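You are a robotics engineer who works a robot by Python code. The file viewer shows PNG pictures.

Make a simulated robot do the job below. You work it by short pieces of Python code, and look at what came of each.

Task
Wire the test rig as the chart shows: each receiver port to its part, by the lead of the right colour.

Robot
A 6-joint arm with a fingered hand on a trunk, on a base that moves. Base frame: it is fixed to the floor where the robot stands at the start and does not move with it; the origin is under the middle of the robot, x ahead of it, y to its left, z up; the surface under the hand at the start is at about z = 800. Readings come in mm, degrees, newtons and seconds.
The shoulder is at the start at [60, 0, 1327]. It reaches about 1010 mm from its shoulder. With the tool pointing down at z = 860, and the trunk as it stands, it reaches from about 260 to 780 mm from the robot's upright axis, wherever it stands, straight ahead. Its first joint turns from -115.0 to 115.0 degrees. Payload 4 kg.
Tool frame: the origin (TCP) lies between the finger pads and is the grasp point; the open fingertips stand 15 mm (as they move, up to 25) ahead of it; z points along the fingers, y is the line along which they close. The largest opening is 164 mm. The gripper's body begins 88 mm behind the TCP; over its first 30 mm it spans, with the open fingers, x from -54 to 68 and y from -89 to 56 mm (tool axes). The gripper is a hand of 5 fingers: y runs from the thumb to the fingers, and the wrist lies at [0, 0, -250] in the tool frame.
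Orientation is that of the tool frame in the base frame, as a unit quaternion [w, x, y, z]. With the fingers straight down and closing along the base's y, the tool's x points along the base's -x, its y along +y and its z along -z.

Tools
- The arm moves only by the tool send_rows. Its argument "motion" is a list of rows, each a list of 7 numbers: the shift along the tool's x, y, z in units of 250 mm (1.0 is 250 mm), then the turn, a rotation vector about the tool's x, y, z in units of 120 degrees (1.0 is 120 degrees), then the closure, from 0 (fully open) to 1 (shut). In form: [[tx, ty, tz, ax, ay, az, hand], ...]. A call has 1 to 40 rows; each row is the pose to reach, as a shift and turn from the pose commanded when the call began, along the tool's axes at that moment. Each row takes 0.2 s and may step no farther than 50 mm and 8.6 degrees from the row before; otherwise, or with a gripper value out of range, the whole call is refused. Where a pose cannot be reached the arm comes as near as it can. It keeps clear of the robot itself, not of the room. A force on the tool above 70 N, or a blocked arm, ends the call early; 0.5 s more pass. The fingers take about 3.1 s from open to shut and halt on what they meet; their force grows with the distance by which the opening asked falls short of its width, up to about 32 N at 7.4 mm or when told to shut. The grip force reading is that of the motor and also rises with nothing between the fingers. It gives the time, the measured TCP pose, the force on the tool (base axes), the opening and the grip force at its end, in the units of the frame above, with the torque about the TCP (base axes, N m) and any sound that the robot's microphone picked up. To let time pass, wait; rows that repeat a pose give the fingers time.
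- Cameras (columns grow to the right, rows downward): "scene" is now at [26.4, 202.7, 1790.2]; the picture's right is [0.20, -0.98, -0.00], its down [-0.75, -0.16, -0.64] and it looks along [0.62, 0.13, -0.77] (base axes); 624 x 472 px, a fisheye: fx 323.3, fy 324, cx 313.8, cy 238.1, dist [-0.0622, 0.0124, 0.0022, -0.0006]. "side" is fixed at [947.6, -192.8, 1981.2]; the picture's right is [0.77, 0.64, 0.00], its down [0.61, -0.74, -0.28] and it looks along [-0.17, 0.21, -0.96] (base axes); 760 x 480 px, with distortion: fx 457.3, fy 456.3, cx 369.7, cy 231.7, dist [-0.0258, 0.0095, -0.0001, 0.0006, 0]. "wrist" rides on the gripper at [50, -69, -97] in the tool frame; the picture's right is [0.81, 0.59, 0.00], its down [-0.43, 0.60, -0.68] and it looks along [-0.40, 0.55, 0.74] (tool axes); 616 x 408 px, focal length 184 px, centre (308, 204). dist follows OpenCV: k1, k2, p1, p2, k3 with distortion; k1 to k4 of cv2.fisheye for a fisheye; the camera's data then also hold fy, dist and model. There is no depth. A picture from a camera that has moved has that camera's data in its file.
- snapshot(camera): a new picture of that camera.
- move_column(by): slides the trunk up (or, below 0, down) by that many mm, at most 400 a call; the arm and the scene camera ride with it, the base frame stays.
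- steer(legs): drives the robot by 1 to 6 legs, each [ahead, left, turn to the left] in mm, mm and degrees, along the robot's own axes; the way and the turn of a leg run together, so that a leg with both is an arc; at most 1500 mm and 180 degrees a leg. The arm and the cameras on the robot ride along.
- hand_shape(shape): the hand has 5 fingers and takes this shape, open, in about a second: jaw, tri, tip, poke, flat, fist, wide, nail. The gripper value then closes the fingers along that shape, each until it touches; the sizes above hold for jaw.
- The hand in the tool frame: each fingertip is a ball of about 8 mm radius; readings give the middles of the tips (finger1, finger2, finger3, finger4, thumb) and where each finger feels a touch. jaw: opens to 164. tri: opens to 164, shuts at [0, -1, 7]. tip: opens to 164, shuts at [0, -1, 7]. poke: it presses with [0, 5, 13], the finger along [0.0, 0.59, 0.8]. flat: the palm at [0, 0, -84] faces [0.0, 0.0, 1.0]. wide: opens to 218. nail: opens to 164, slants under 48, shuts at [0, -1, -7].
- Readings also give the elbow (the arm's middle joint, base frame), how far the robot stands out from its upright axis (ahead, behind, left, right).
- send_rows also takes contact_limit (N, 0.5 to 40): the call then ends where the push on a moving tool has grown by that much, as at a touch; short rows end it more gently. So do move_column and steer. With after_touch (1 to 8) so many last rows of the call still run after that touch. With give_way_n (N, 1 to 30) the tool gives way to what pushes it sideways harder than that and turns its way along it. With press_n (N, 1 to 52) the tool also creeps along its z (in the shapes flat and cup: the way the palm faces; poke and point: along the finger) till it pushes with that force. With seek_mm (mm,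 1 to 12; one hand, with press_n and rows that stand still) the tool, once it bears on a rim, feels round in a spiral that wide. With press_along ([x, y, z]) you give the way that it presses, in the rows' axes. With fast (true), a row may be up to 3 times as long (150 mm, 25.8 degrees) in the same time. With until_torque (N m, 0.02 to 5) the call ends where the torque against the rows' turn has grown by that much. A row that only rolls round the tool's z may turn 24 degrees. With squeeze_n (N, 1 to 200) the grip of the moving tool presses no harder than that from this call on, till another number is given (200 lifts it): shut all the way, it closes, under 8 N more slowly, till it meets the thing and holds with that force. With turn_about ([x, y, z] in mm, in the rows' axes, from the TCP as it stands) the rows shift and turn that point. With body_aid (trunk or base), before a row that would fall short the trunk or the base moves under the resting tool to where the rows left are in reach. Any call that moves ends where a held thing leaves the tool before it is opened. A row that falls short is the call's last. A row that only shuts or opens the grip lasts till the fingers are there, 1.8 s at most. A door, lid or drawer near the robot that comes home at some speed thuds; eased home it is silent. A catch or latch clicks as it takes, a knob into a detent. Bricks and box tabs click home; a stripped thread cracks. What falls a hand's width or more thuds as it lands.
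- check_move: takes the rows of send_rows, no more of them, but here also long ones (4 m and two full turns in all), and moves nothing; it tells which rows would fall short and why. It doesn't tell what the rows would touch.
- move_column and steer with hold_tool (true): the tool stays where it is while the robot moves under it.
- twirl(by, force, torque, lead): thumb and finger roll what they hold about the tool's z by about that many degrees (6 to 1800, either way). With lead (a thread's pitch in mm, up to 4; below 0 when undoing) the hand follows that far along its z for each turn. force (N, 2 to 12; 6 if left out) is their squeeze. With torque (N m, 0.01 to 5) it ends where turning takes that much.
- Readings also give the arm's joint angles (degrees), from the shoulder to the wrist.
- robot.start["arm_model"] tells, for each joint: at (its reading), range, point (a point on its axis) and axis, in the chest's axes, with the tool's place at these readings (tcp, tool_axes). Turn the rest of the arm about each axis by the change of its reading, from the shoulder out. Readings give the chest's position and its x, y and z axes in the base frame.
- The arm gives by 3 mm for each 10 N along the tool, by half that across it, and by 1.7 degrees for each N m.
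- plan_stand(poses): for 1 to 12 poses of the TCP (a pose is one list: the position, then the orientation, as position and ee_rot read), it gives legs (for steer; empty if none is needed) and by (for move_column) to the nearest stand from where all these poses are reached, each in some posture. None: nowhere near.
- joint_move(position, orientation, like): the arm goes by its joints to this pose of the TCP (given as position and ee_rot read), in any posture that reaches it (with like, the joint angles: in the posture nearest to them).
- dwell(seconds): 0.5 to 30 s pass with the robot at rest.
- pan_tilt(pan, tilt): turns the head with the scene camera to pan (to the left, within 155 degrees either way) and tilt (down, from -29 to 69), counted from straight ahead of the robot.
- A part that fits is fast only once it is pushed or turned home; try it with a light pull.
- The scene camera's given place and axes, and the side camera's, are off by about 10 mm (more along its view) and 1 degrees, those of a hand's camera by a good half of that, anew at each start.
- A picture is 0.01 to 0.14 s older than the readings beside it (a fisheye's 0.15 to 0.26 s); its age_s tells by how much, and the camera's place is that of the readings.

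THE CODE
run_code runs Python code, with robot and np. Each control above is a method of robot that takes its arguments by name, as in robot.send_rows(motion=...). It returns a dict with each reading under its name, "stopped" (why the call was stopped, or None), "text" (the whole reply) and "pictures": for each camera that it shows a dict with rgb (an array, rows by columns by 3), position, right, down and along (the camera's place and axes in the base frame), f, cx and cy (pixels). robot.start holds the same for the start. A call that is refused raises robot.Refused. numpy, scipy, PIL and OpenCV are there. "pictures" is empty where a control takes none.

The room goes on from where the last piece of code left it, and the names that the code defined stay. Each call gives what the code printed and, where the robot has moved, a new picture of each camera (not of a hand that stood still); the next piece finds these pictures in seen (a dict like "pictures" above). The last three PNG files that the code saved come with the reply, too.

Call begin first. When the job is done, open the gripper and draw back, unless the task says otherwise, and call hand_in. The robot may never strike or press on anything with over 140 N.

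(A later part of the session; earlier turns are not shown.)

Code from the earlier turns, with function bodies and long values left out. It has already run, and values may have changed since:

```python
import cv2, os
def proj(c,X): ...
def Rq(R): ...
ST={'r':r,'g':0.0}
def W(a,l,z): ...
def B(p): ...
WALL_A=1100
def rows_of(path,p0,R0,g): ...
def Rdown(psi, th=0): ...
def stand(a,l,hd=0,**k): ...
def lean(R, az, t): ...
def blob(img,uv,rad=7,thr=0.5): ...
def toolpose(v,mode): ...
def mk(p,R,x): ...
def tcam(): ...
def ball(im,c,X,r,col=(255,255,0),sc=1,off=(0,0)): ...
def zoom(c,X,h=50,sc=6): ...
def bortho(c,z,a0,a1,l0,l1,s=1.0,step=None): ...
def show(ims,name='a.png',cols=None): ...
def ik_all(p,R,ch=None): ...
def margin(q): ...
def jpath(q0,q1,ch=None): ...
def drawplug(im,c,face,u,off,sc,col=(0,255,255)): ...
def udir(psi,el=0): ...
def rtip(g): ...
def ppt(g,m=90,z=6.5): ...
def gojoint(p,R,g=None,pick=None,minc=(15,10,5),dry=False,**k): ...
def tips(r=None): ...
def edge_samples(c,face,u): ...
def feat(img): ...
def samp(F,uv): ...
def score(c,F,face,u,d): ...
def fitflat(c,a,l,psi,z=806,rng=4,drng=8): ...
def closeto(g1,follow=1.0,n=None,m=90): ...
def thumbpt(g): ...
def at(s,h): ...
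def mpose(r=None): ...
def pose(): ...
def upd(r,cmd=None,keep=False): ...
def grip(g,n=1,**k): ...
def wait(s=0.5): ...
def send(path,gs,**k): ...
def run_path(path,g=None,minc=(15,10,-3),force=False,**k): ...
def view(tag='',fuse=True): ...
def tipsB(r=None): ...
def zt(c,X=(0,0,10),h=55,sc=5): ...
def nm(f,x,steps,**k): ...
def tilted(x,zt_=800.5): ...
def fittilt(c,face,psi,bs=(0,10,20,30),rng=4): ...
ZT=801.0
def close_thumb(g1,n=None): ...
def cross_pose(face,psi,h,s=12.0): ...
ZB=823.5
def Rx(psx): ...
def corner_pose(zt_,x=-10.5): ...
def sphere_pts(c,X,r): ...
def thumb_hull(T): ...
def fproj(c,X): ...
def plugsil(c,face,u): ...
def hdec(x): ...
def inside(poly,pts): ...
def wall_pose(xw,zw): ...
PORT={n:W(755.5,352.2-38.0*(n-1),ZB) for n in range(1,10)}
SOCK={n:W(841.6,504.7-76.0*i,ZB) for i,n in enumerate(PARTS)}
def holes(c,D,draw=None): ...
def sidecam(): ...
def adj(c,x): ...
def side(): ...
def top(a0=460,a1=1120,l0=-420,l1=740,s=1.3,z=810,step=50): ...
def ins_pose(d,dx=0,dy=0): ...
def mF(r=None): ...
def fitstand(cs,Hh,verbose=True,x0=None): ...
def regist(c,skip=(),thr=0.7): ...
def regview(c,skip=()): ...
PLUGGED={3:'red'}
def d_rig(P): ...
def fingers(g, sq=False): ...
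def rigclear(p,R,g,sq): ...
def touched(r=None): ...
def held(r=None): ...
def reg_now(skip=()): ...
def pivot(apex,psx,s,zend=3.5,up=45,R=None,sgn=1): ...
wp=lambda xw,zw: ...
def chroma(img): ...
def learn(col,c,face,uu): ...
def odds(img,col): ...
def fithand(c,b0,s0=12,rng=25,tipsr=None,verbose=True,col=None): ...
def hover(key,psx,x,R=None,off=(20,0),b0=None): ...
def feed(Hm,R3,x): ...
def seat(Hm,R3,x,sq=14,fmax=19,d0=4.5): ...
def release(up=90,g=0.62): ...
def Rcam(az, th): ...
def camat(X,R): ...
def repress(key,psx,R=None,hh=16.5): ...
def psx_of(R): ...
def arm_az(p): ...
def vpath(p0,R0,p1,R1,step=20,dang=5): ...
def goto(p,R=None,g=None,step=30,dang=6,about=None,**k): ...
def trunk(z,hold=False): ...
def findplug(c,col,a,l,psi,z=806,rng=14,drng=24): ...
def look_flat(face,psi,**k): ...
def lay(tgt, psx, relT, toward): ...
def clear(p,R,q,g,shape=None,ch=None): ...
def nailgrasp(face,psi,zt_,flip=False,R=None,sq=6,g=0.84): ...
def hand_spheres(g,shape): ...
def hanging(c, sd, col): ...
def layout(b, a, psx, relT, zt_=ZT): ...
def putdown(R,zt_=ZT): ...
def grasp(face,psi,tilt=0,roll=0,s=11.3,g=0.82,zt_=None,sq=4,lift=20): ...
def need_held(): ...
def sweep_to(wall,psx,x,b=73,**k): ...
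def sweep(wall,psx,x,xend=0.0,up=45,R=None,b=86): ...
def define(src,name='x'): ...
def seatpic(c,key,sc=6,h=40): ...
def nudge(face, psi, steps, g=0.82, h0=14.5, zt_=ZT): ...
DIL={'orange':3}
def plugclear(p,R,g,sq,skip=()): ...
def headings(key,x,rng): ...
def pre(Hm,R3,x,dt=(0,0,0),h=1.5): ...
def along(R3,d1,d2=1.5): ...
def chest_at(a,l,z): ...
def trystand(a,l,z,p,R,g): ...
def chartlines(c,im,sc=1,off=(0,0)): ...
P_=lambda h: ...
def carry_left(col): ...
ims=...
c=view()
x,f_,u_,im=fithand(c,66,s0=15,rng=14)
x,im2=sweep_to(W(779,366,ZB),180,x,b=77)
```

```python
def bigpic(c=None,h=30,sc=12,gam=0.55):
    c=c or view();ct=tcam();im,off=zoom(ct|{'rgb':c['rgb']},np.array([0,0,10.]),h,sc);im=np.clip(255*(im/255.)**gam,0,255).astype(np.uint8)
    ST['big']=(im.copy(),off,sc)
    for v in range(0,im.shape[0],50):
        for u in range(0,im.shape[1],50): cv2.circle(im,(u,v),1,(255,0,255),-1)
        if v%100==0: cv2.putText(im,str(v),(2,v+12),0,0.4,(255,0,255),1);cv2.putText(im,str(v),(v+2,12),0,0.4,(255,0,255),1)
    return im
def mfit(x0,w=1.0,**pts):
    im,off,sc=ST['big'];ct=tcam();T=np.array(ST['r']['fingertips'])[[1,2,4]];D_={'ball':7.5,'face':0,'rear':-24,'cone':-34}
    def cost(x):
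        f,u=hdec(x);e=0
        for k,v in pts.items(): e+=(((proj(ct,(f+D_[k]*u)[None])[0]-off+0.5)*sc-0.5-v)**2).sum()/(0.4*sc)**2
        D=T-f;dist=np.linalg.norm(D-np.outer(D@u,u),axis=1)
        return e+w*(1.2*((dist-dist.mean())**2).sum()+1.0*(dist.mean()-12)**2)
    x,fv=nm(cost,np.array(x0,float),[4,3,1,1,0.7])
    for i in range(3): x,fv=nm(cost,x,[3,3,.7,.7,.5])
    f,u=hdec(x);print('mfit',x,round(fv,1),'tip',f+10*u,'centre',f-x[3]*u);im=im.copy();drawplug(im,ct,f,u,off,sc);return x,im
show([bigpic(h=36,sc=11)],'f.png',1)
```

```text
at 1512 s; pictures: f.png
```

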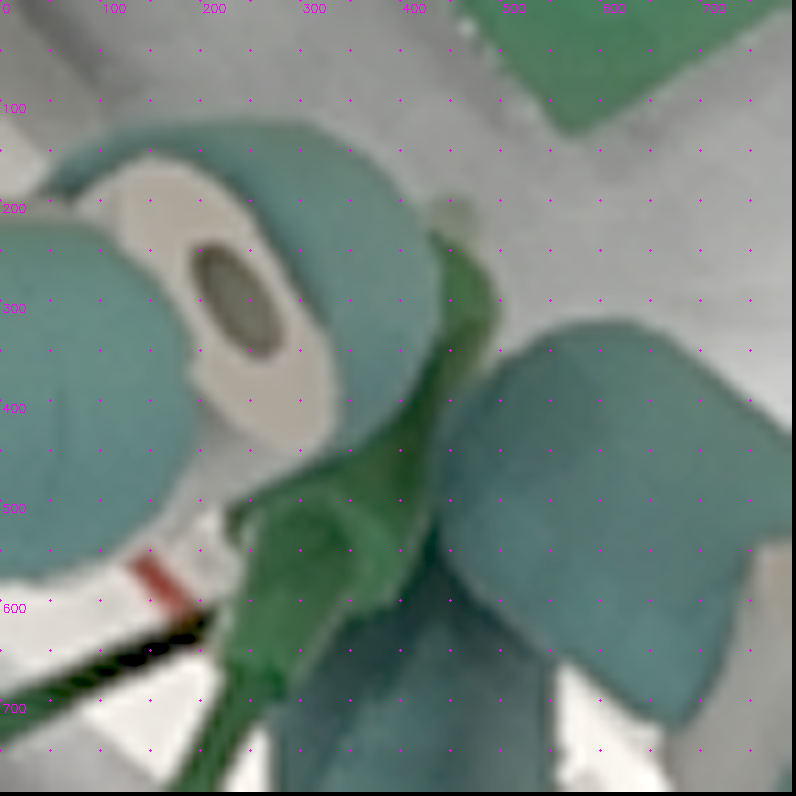

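```python
x,im=mfit([75,3,4,15,1.5],ball=(444,229),rear=(317,550),cone=(257,662))
show([im],'f.png',1)
headings(4,x,[85,183,260,270,280,290])
```

```text
mfit [75.   3.6  4.5 16.4  2.2] 6.7 tip [ 2.4  2.5 33.1] centre [-4.4  0.9  7.7]
85 plugs [13.8, 14.3, 16.4, 20.7] splayed [np.float64(8.7), np.float64(21.7)]
183 plugs [-3.2, 2.9, 2.9, 3.1] splayed [np.float64(-3.2), np.float64(2.4)]
260 plugs [4.1, 3.9, 3.9, 3.9] splayed [np.float64(4.1), np.float64(3.5)]
270 plugs [18.4, 18.8, 19.2, 21.4] splayed [np.float64(10.1), np.float64(22.3)]
280 plugs [22.3, 22.5, 23.8, 26.9] splayed [np.float64(8.7), np.float64(21.7)]
290 plugs [24.6, 26.0, 25.5, 23.6] splayed [np.float64(8.7), np.float64(21.7)]
at 1512 s; pictures: f.png
```

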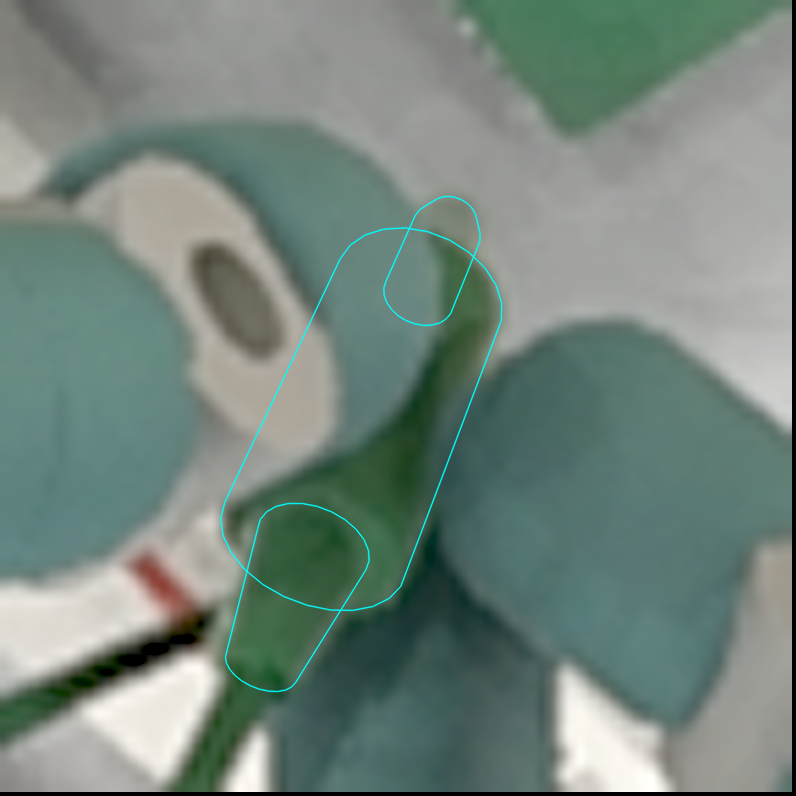

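```python
p,R=pose();goto(W(760,350,945),R,step=10)
stand(224,105,hold_tool=True);need_held()
R3=Rx(275);goto(W(748,280,945),R3,step=10,dang=5);need_held()
def hover2(key,psx,x,off=(20,0)):
    R3=Rx(psx);H=(PORT|SOCK)[key]
    goto(H+[0,0,75]-R3@np.array([off[0],off[1],0]),R3,step=12,dang=5)
    goto(H-R3@np.array([off[0],off[1],6.5+x[3]+10+9]),R3,step=7);c=reg_now();need_held()
    hs=holes(c,{key:H});Hm=hs[key][0] if key in hs and hs[key][1]>0.55 else H
    print('hole',key,B(Hm-H)[:2],round(hs[key][1],2) if key in hs else None);return Hm,R3,c
Hm,R3,c=hover2(4,275,x);tips()
bigpic(c,h=36,sc=11);im,off,sc=ST['big'];im=im.copy();drawplug(im,tcam(),*hdec(x),off,sc);show([im],'f.png',1)
```

```text
stand [222.  106.4] 1.2000000000000002 None
reg (array([-0.6,  1.4]), 4)
hole 4 [ 0.1 -0.4] 1.03
gap 7.9 ff 3.1 F [0.2, 0.4, 0.9] tips [[101.1, -33.4, -1.0], [6.0, 8.1, 4.7], [-7.8, 10.8, 7.5], [-101.0, -31.4, -2.4], [0.3, -10.7, 5.7]] touch [None, [-0.2, 5.4, 7.4], [-5.9, 5.6, 7.2], None, [-1.5, -6.1, 7.4]] stop None
at 1530 s; pictures: scene, wrist, side, f.png
```

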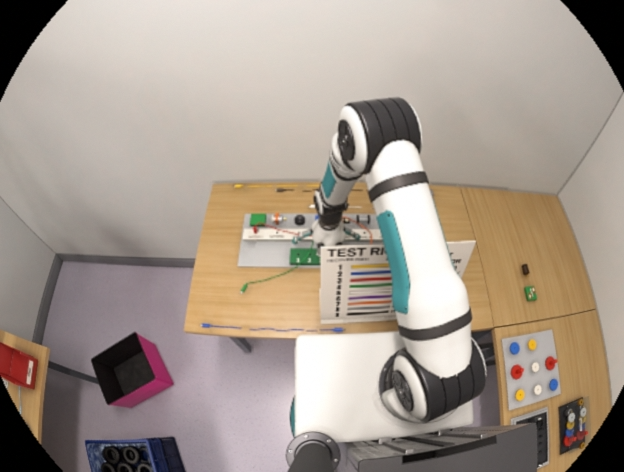

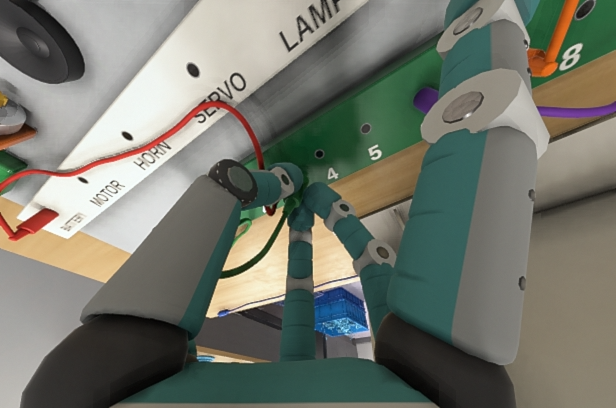

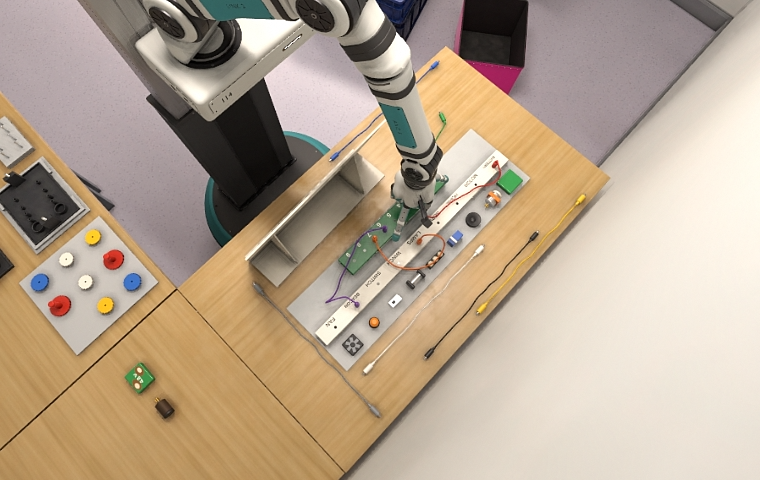

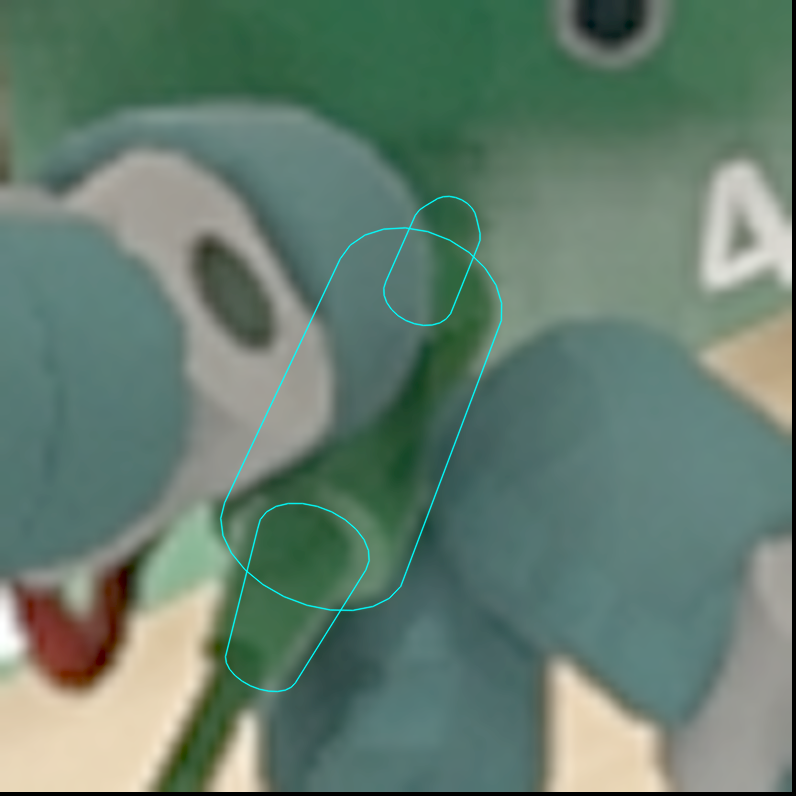

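```python
x=x+[0,0,0.6,0,-0.6]
ims=pre(Hm,R3,x);show(ims,'f.png',2);print(mF())
```

```text
[ 0.2  0.3 -0.4]
at 1533 s; pictures: scene, wrist, side, f.png
```

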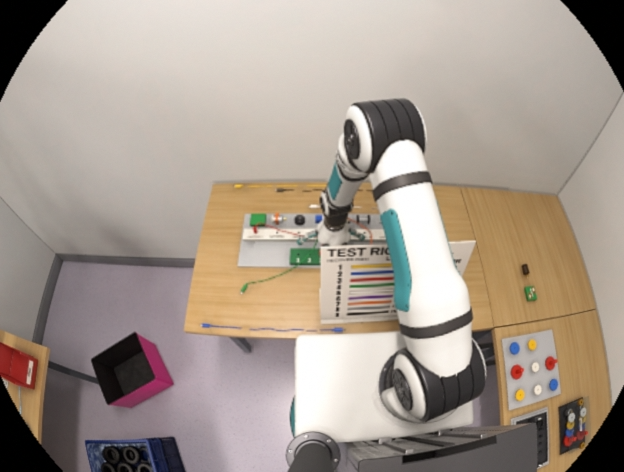

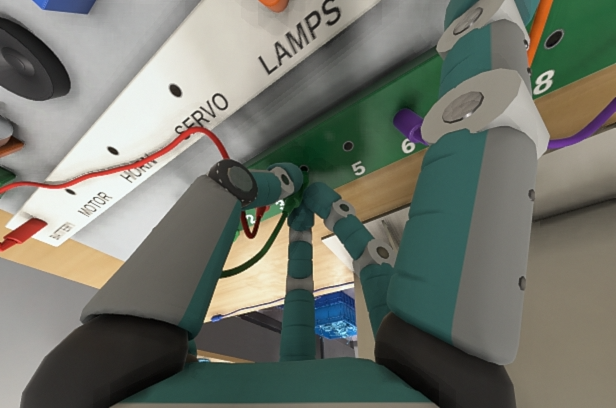

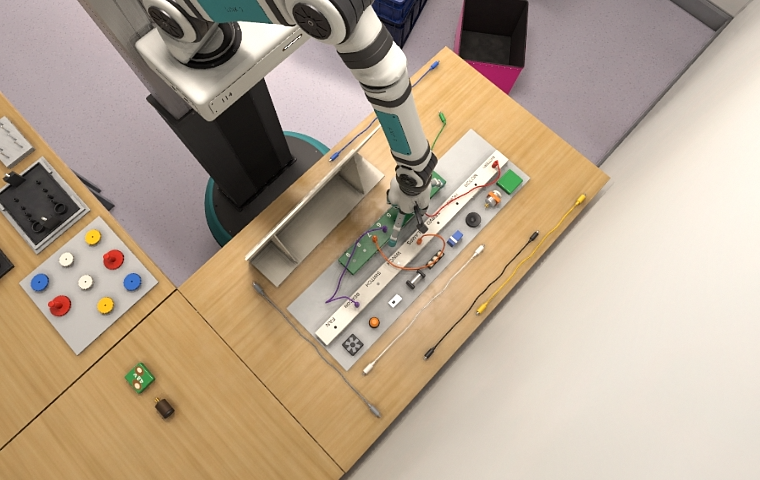

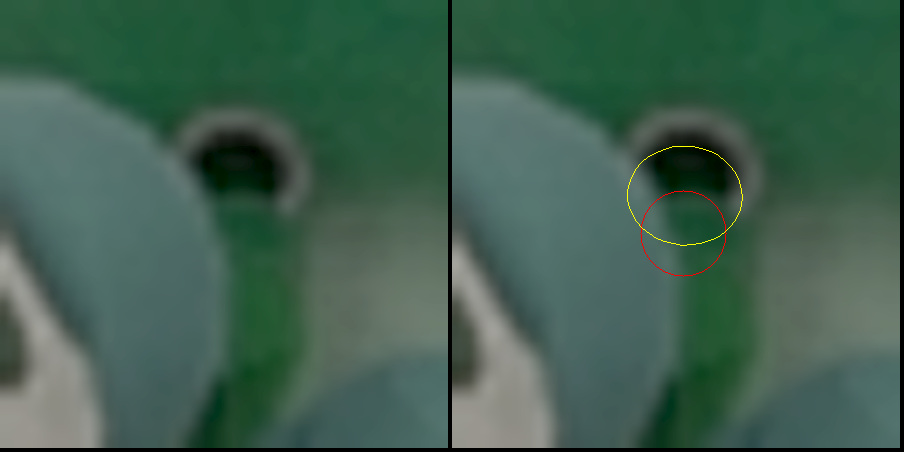

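```python
d=R3@np.array([1.05,-1.2,0]);Hm=Hm+d
p,_=pose();goto(p+d,R3,step=1)
im=along(R3,(0,0,3.5),1.5);show([im],'f.png',1);tips()
```

```text
fed [-0.1  0.8  2.2] None
gap 7.8 ff 3.8 F [-0.3, 0.5, 1.6] tips [[98.8, -31.9, -0.7], [6.0, 8.1, 4.7], [-7.8, 10.8, 7.5], [-100.0, -32.4, -0.3], [-0.4, -10.8, 6.4]] touch [None, [-0.2, 5.6, 7.2], [-6.2, 5.7, 7.0], None, [-2.2, -5.3, 6.0]] stop None
at 1537 s; pictures: scene, wrist, side, f.png
```

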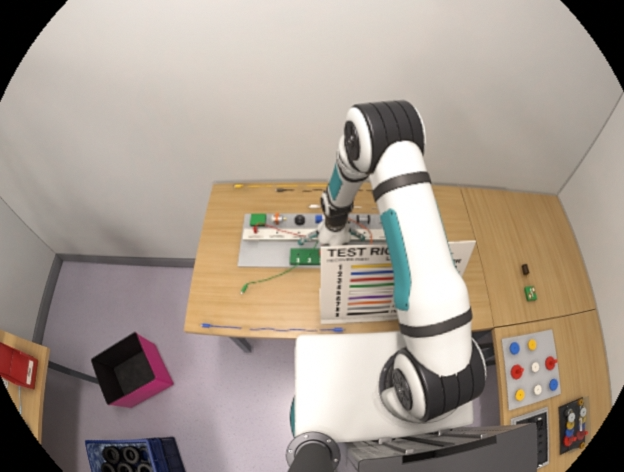

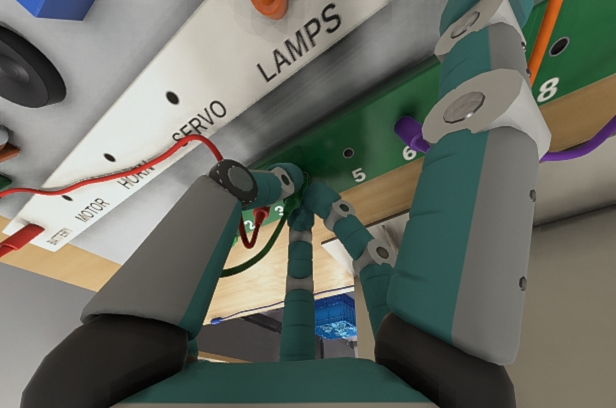

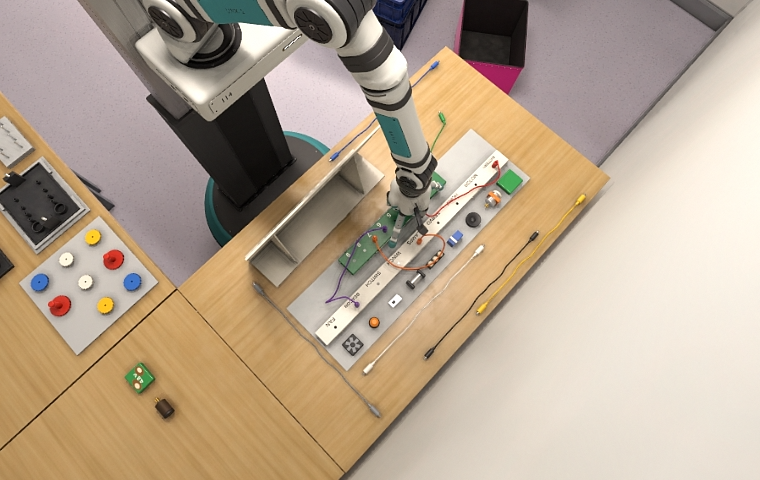

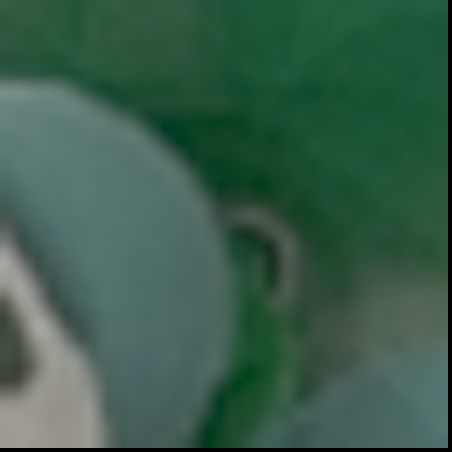

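```python
dep,Fp=seat(Hm,R3,x,sq=12,fmax=17);print(tipsB()[[1,2,4],2]-ZB);tips()
show([bigpic(view(fuse=False),h=36,sc=6)],'f.png',1)
```

```text
upright [-0.2  0.6  0.1] None
  d 6.0 depth 5.0 F [-0.2  0.7  2.5] gap 7.8  
  d 7.5 depth 5.7 F [-0.4  0.2  3.9] gap 8.1  
  d 9.0 depth 7.5 F [-0.5  0.7  4.4] gap 8.2  
  d 10.5 depth 7.0 F [-1.4  0.6  6.8] gap 7.3  
  d 12.0 depth 7.6 F [-0.7 -0.3  8.1] gap 7.3  
  d 13.2 depth 8.0 F [-1.  -0.6  9.1] gap 8.3  
  d 14.4 depth 8.8 F [-2.  -1.9 10.7] gap 8.5  
  d 15.6 depth 11.0 F [-1.9 -1.6 13.2] gap 8.5  
  d 16.8 depth 13.4 F [-1.3 -0.6  8.4] gap 9.0  
  d 18.0 depth 13.7 F [-1.9 -2.6 11.2] gap 8.6  
  d 19.2 depth 14.0 F [-3.4 -3.6 13.5] gap 8.5  
  d 20.4 depth 13.9 F [-3.  -2.7 15.1] gap 8.5  
  d 21.6 depth 15.5 F [-3.1 -4.1 15.6] gap 8.7  
  d 22.8 depth 14.4 F [-2.9 -4.1 14.5] gap 8.3  
  d 24.0 depth 17.2 F [-2.7 -5.1 15.1] gap 8.3  
  d 25.2 depth 18.4 F [-2.4 -3.9 14.7] gap 9.1  
unloaded depth 17.6 F [-0.9 -3.6 -1. ]; pull -2.9 N; end [-0.5 -3.2  1.9]
[14.4 11.4 12.7]
gap 7.4 ff 11.9 F [-0.5, -4.5, 1.3] tips [[88.7, -28.8, 5.3], [3.3, 5.4, 3.3], [-7.2, 10.2, 6.2], [-88.5, -29.0, 6.1], [0.0, -8.0, 5.0]] touch [None, [-2.0, 3.3, 4.0], [-7.4, 4.4, 6.0], None, [-4.2, -5.1, 4.8]] stop None
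at 1569 s; pictures: scene, wrist, side, f.png
```

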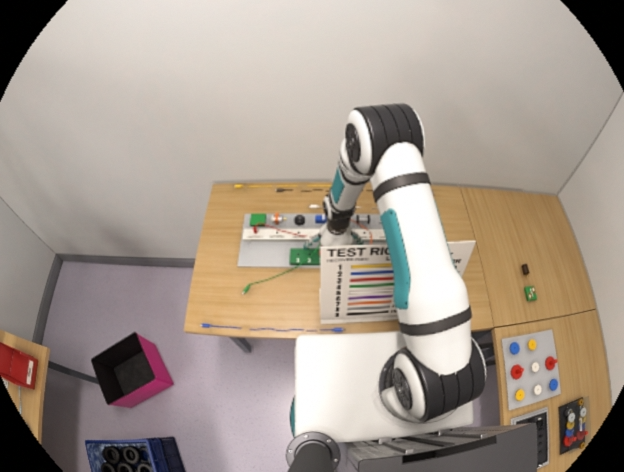

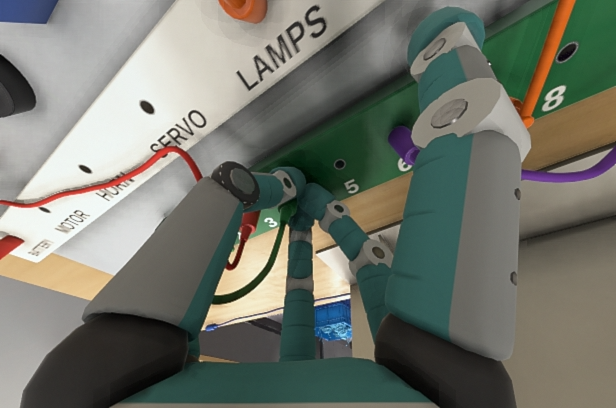

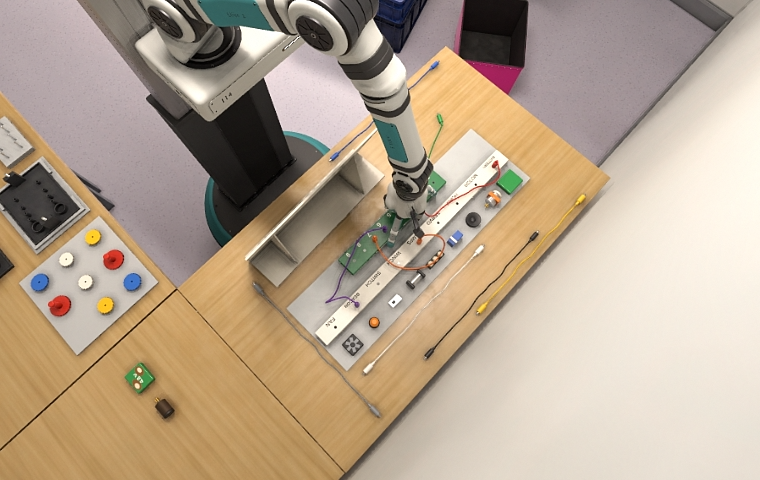

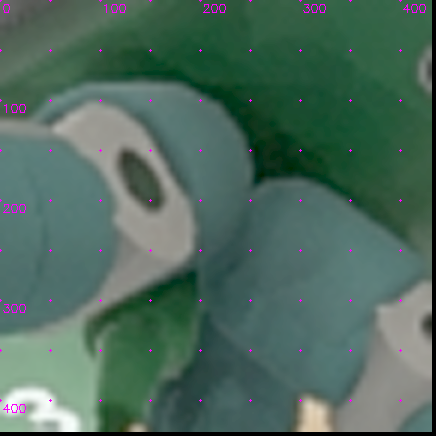

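```python
PLUGGED[4]='green'
c=release(up=50);ims=seatpic(c,4)
im=repress(4,275,hh=18)
c=release(up=110);show(ims+seatpic(c,4),'f.png',4)
```

```text
reg (array([-1.6,  1.2]), 2)
rig clear [ 8.8 25.4]
gap 7.7 ff 14.2 F [0.9, -0.3, -0.6] tips [[90.8, -28.9, 4.6], [6.6, 10.0, 5.7], [-7.4, 8.8, 6.9], [-89.8, -29.1, 5.0], [0.1, -11.3, 6.0]] touch [None, [3.9, 5.3, 6.4], [-4.8, 4.8, 7.0], None, [-0.1, -5.9, 6.8]] stop None
  d 1.5 sank 0.4 F [0.5 0.3 1.9] 
  d 3.0 sank -0.3 F [-0.1  0.4  5.5] 
  d 4.5 sank 0.2 F [1.  0.  5.7] 
  d 6.0 sank 1.5 F [-1.  -0.8 10.3] 
  d 7.5 sank 2.0 F [-0.5 -1.3 14.9] 
  d 9.0 sank 3.1 F [-1.5 -1.7 17.2] 
  d 10.5 sank 3.4 F [-1.1 -3.4 19.9] 
unloaded sank 0.2 [ 1.4 -1.3  0.5]
at 1603 s; pictures: scene, wrist, side, f.png
```

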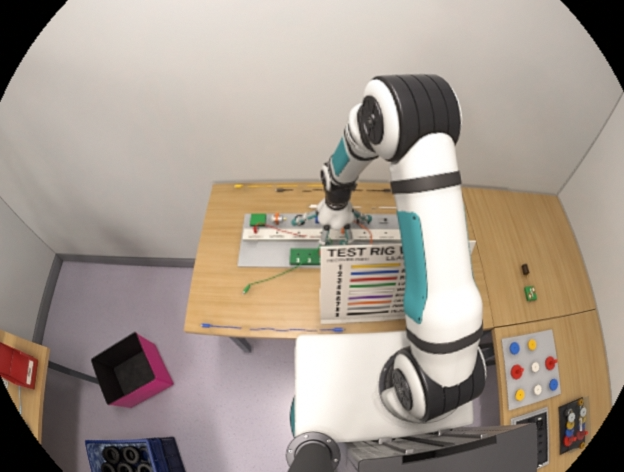

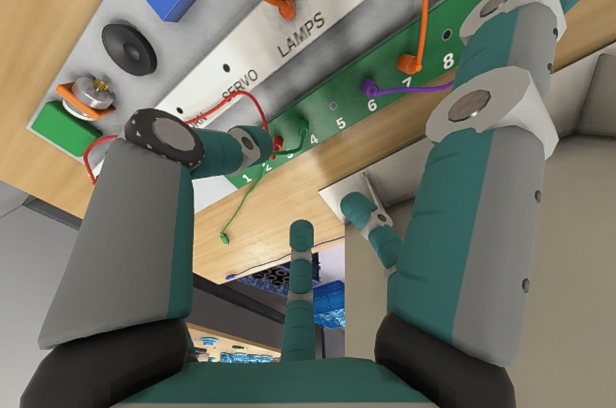

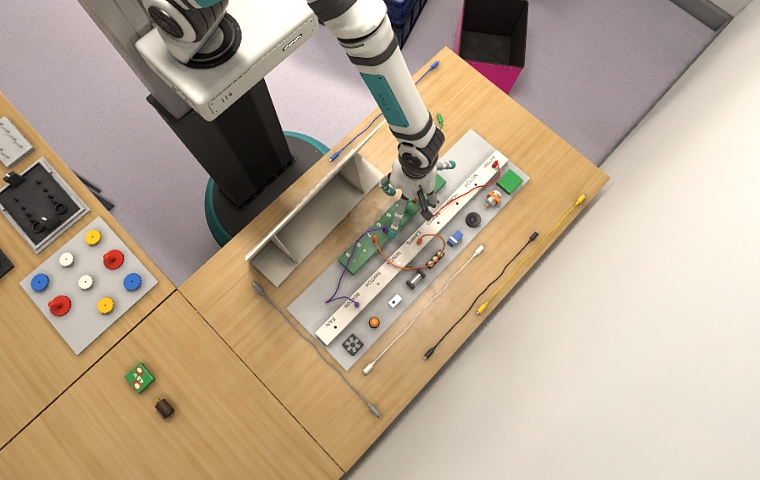

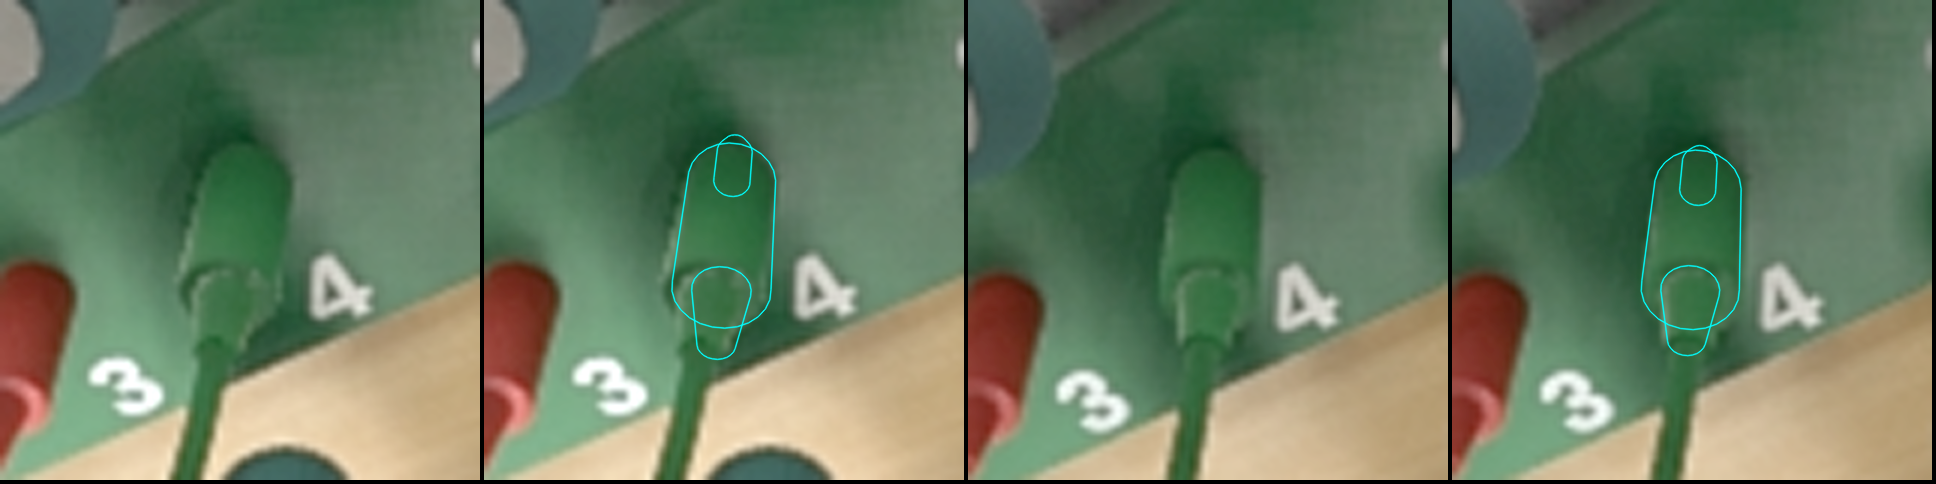

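```python
p,R=pose();goto(W(790,330,1040),R)
goto(W(760,380,1040),Rx(150),g=0.72)
stand(224,450,hold_tool=True)
im0=top(500,900,250,650,2,ZT+5);show([im0],'t.png',1)
```

```text
stand [228.5 458.6] 0.40000000000000036 None
at 1617 s; pictures: scene, wrist, side, t.png
```

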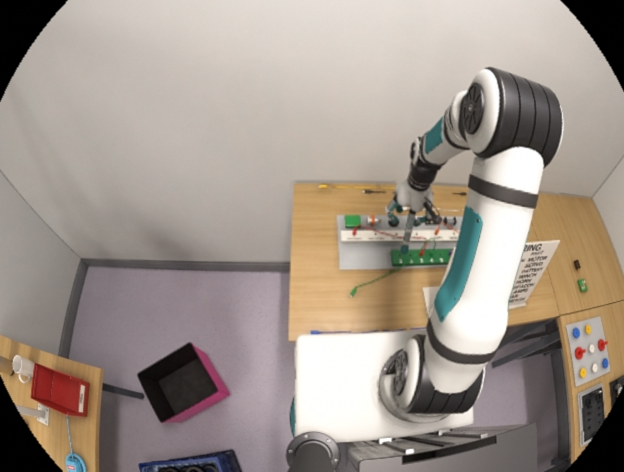

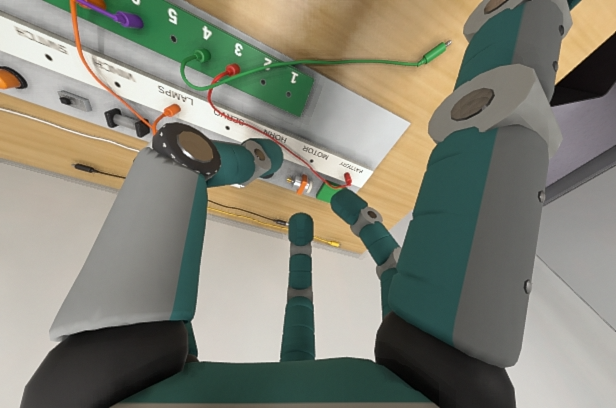

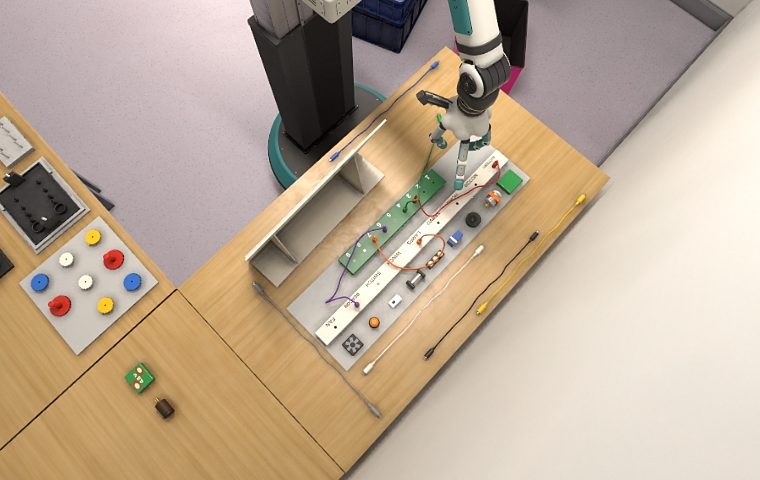

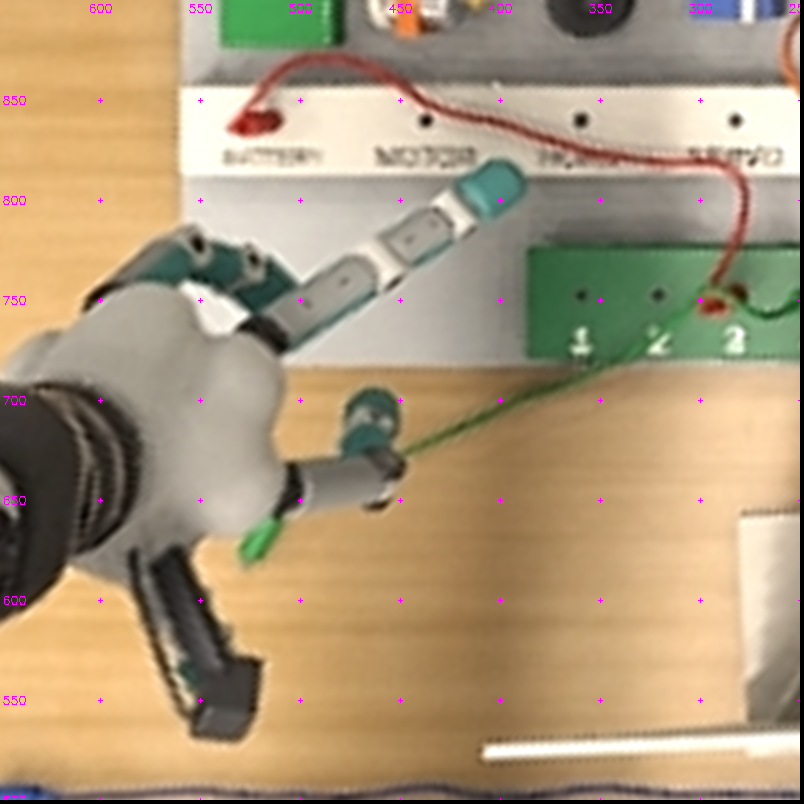

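```python
goto(W(640,515,940),Rx(147))
face,psi,im=look_flat(W(620,527,806),147,rng=8,drng=14)
DIL['green']=2
x,ims=grasp(face,psi,s=12.5)
show([im]+ims,'f.png',3)
```

```text
plug [623.1 524.6 806. ] 149.5 0.22
rig clear [ 0.5 12.7] [0.5 4. ]
STOPPED stopped in row 8: the force on the tool changed by as much as was aske
tips down at [8.  8.9 7.9]
gap 9.1 ff 3.6 F [-1.0, 0.6, -0.3] tips [[97.7, -31.3, 0.2], [7.8, 11.0, 7.4], [-7.9, 11.8, 5.2], [-98.3, -31.6, 0.0], [-0.1, -12.5, 6.7]] touch [None, [8.8, 4.8, 7.4], [-7.2, 6.1, 8.5], None, [0.1, -7.1, 7.9]] stop None
fit [(347, array([-10.4,  -5.5,   3.7,  10.5,   1.3])), (347, array([-10.3,  -5.2,   3.7,  10.7,   1.3])), (347, array([-9.7, -5.1,  3.9, 10.5,  1.5]))] tip [20.8 -1.9  6.4] centre [ 0.7  0.  10.1]
at 1631 s; pictures: scene, wrist, side, f.png
```

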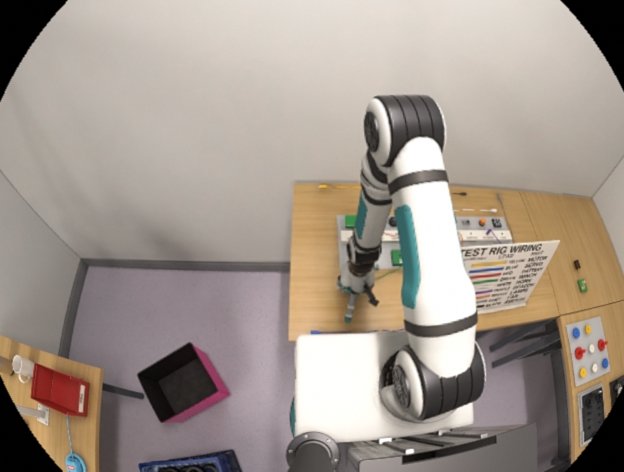

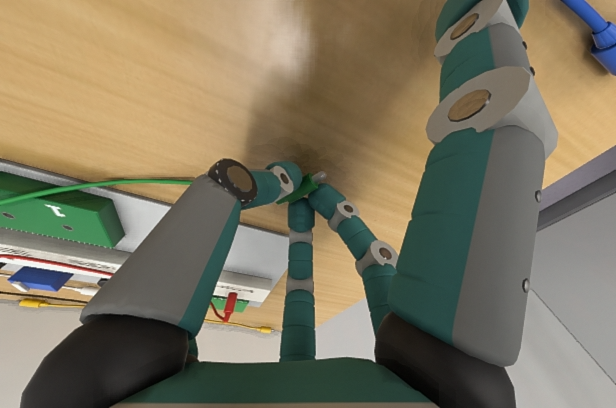

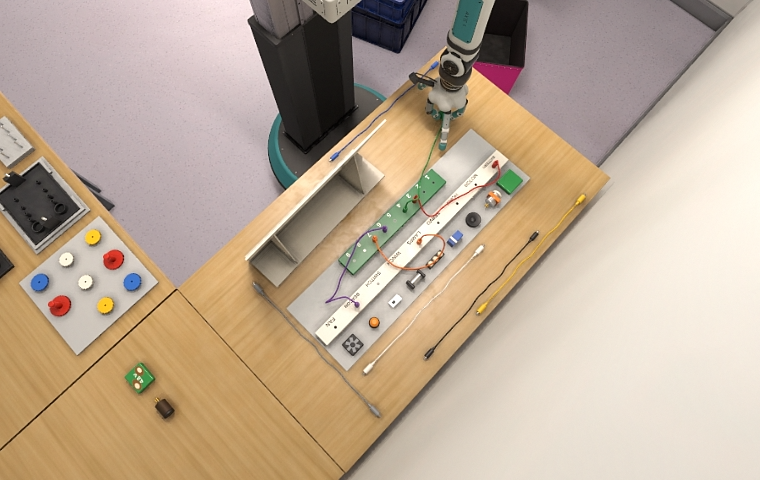

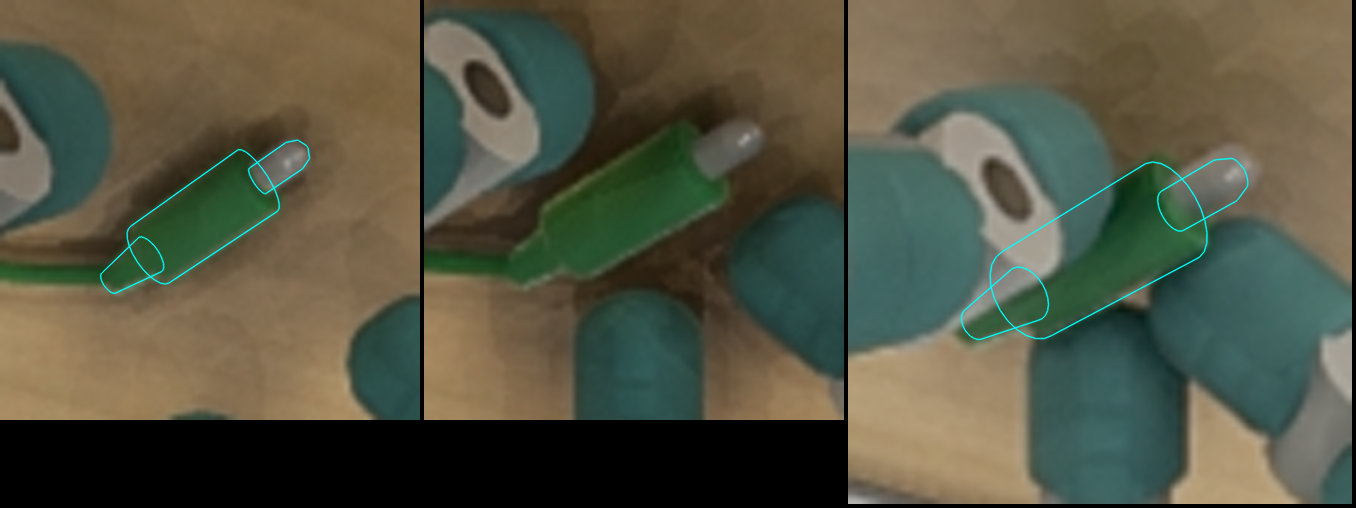

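```python
p,R=pose();goto(W(660,490,880),R,step=8);goto(W(745,440,930),Rx(163),step=9)
x,im=pivot(W(724.5,380,ZB),163,12.0,zend=3.5)
show([im,bigpic(h=36,sc=11)],'f.png',2)
```

```text
reg (array([2.6, 1. ]), 1)
rig clear at the end [3.3 6.3]
gap 8.6 ff 4.1 F [-1.1, 0.5, 3.1] tips [[97.7, -31.3, 0.2], [7.8, 11.6, 7.1], [-7.2, 10.7, 6.9], [-98.3, -31.6, 0.0], [0.2, -11.6, 5.7]] touch [None, [4.5, 6.3, 7.9], [-3.7, 6.6, 5.0], None, [1.0, -5.8, 6.2]] stop None
fit [(496, array([60.2,  5. , -0.5, 13.5,  2.2])), (496, array([60.2,  5.1, -0.5, 13.4,  2.1])), (495, array([60.5,  5.1, -0.7, 13.3,  2. ]))] tip [12.   2.9 26.5] centre [0.4 0.9 6.3]
at 1645 s; pictures: scene, wrist, side, f.png
```

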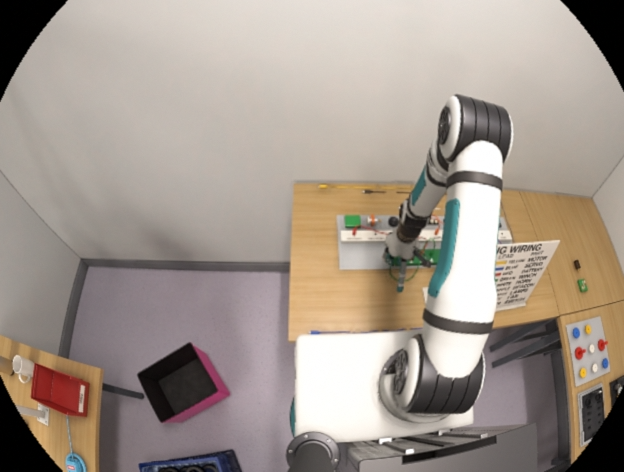

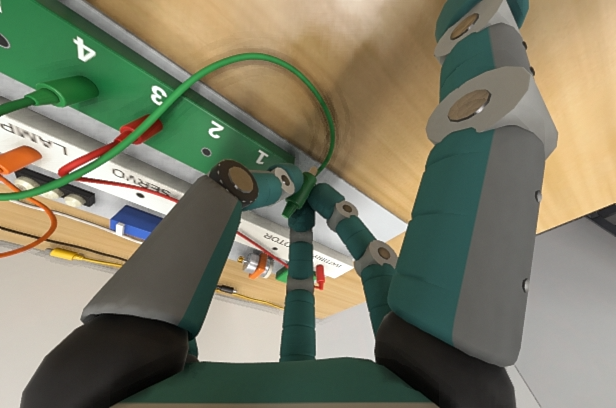

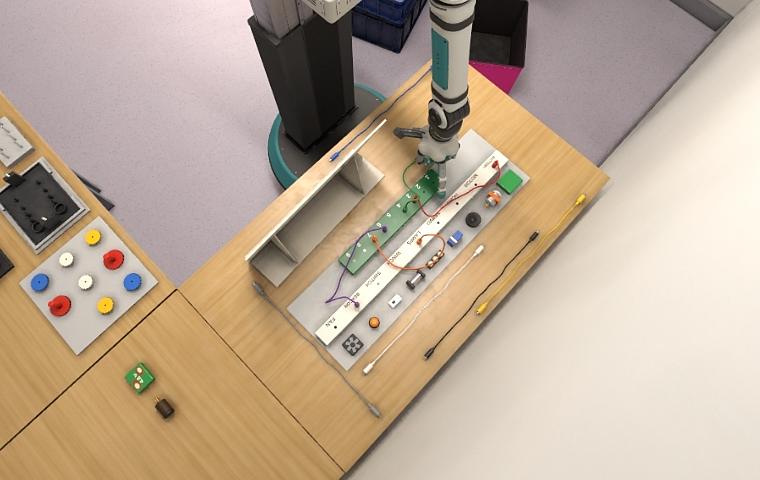

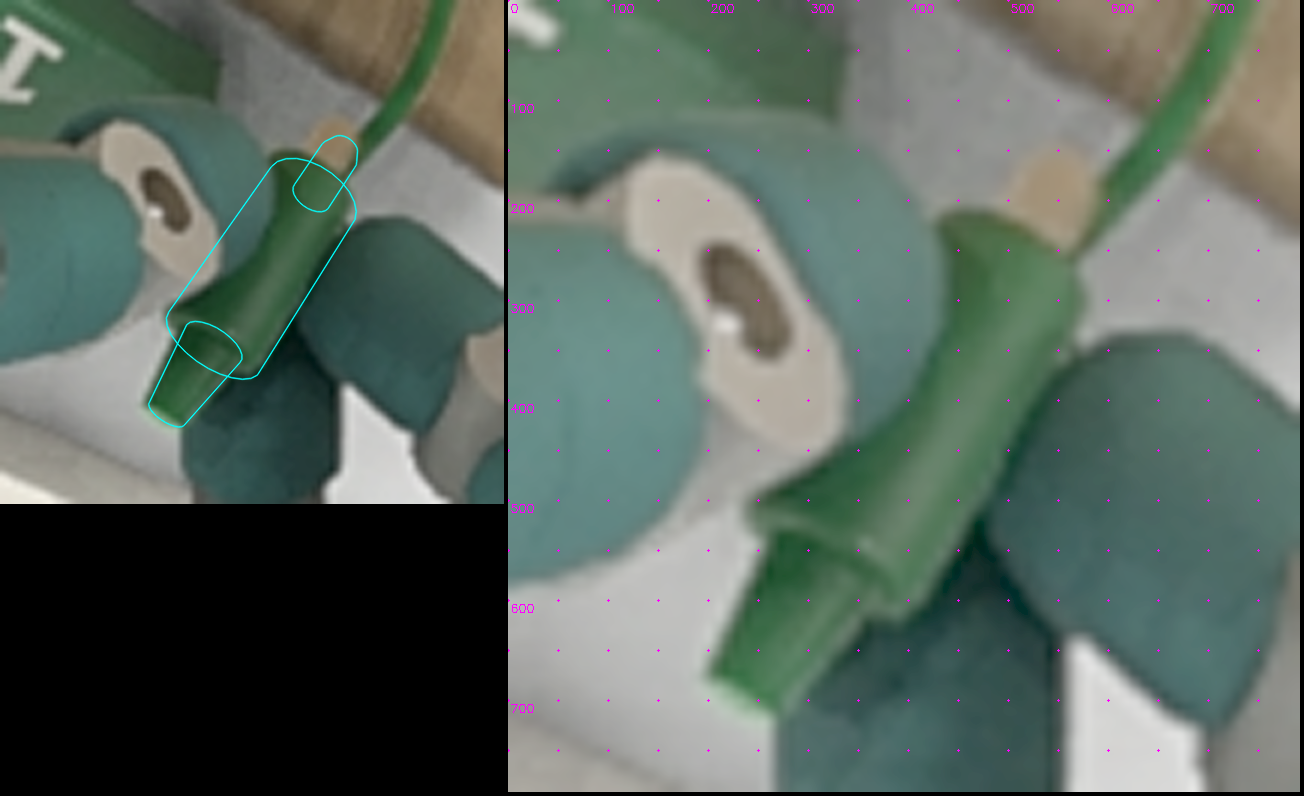

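```python
x,im=mfit(x,ball=(542,190),rear=(325,555),cone=(238,692))
x,im2=sweep_to(W(779,366,ZB),180,x,b=78);tips()
show([im2,bigpic(h=36,sc=11)],'f.png',2)
```

```text
mfit [58.4  1.2  0.2 14.2  1.6] 2.0 tip [12.6  0.8 27.2] centre [-0.1  0.3  6.6]
reg (array([0.8, 0.8]), 2)
hc [11.2  0.8 25.1] z0 21.0 xend 6.9 rig clear [8.2 8.5] [6.5 9.5]
fit [(504, array([71.2,  3. , -0.2, 13.5,  2. ])), (504, array([71.4,  3. , -0.1, 13.7,  2.1])), (504, array([71.3,  2.9, -0.2, 13.5,  2. ]))] tip [ 7.8  1.9 28.7] centre [0.2 0.7 6.4]
gap 8.5 ff 4.4 F [0.0, 1.0, -0.8] tips [[97.7, -31.3, 0.2], [7.2, 10.0, 7.5], [-7.2, 10.7, 6.9], [-98.3, -31.6, 0.0], [0.2, -11.6, 5.7]] touch [None, [3.6, 5.8, 8.4], [-4.4, 6.8, 5.0], None, [-0.3, -6.1, 6.5]] stop None
at 1653 s; pictures: scene, wrist, side, f.png
```

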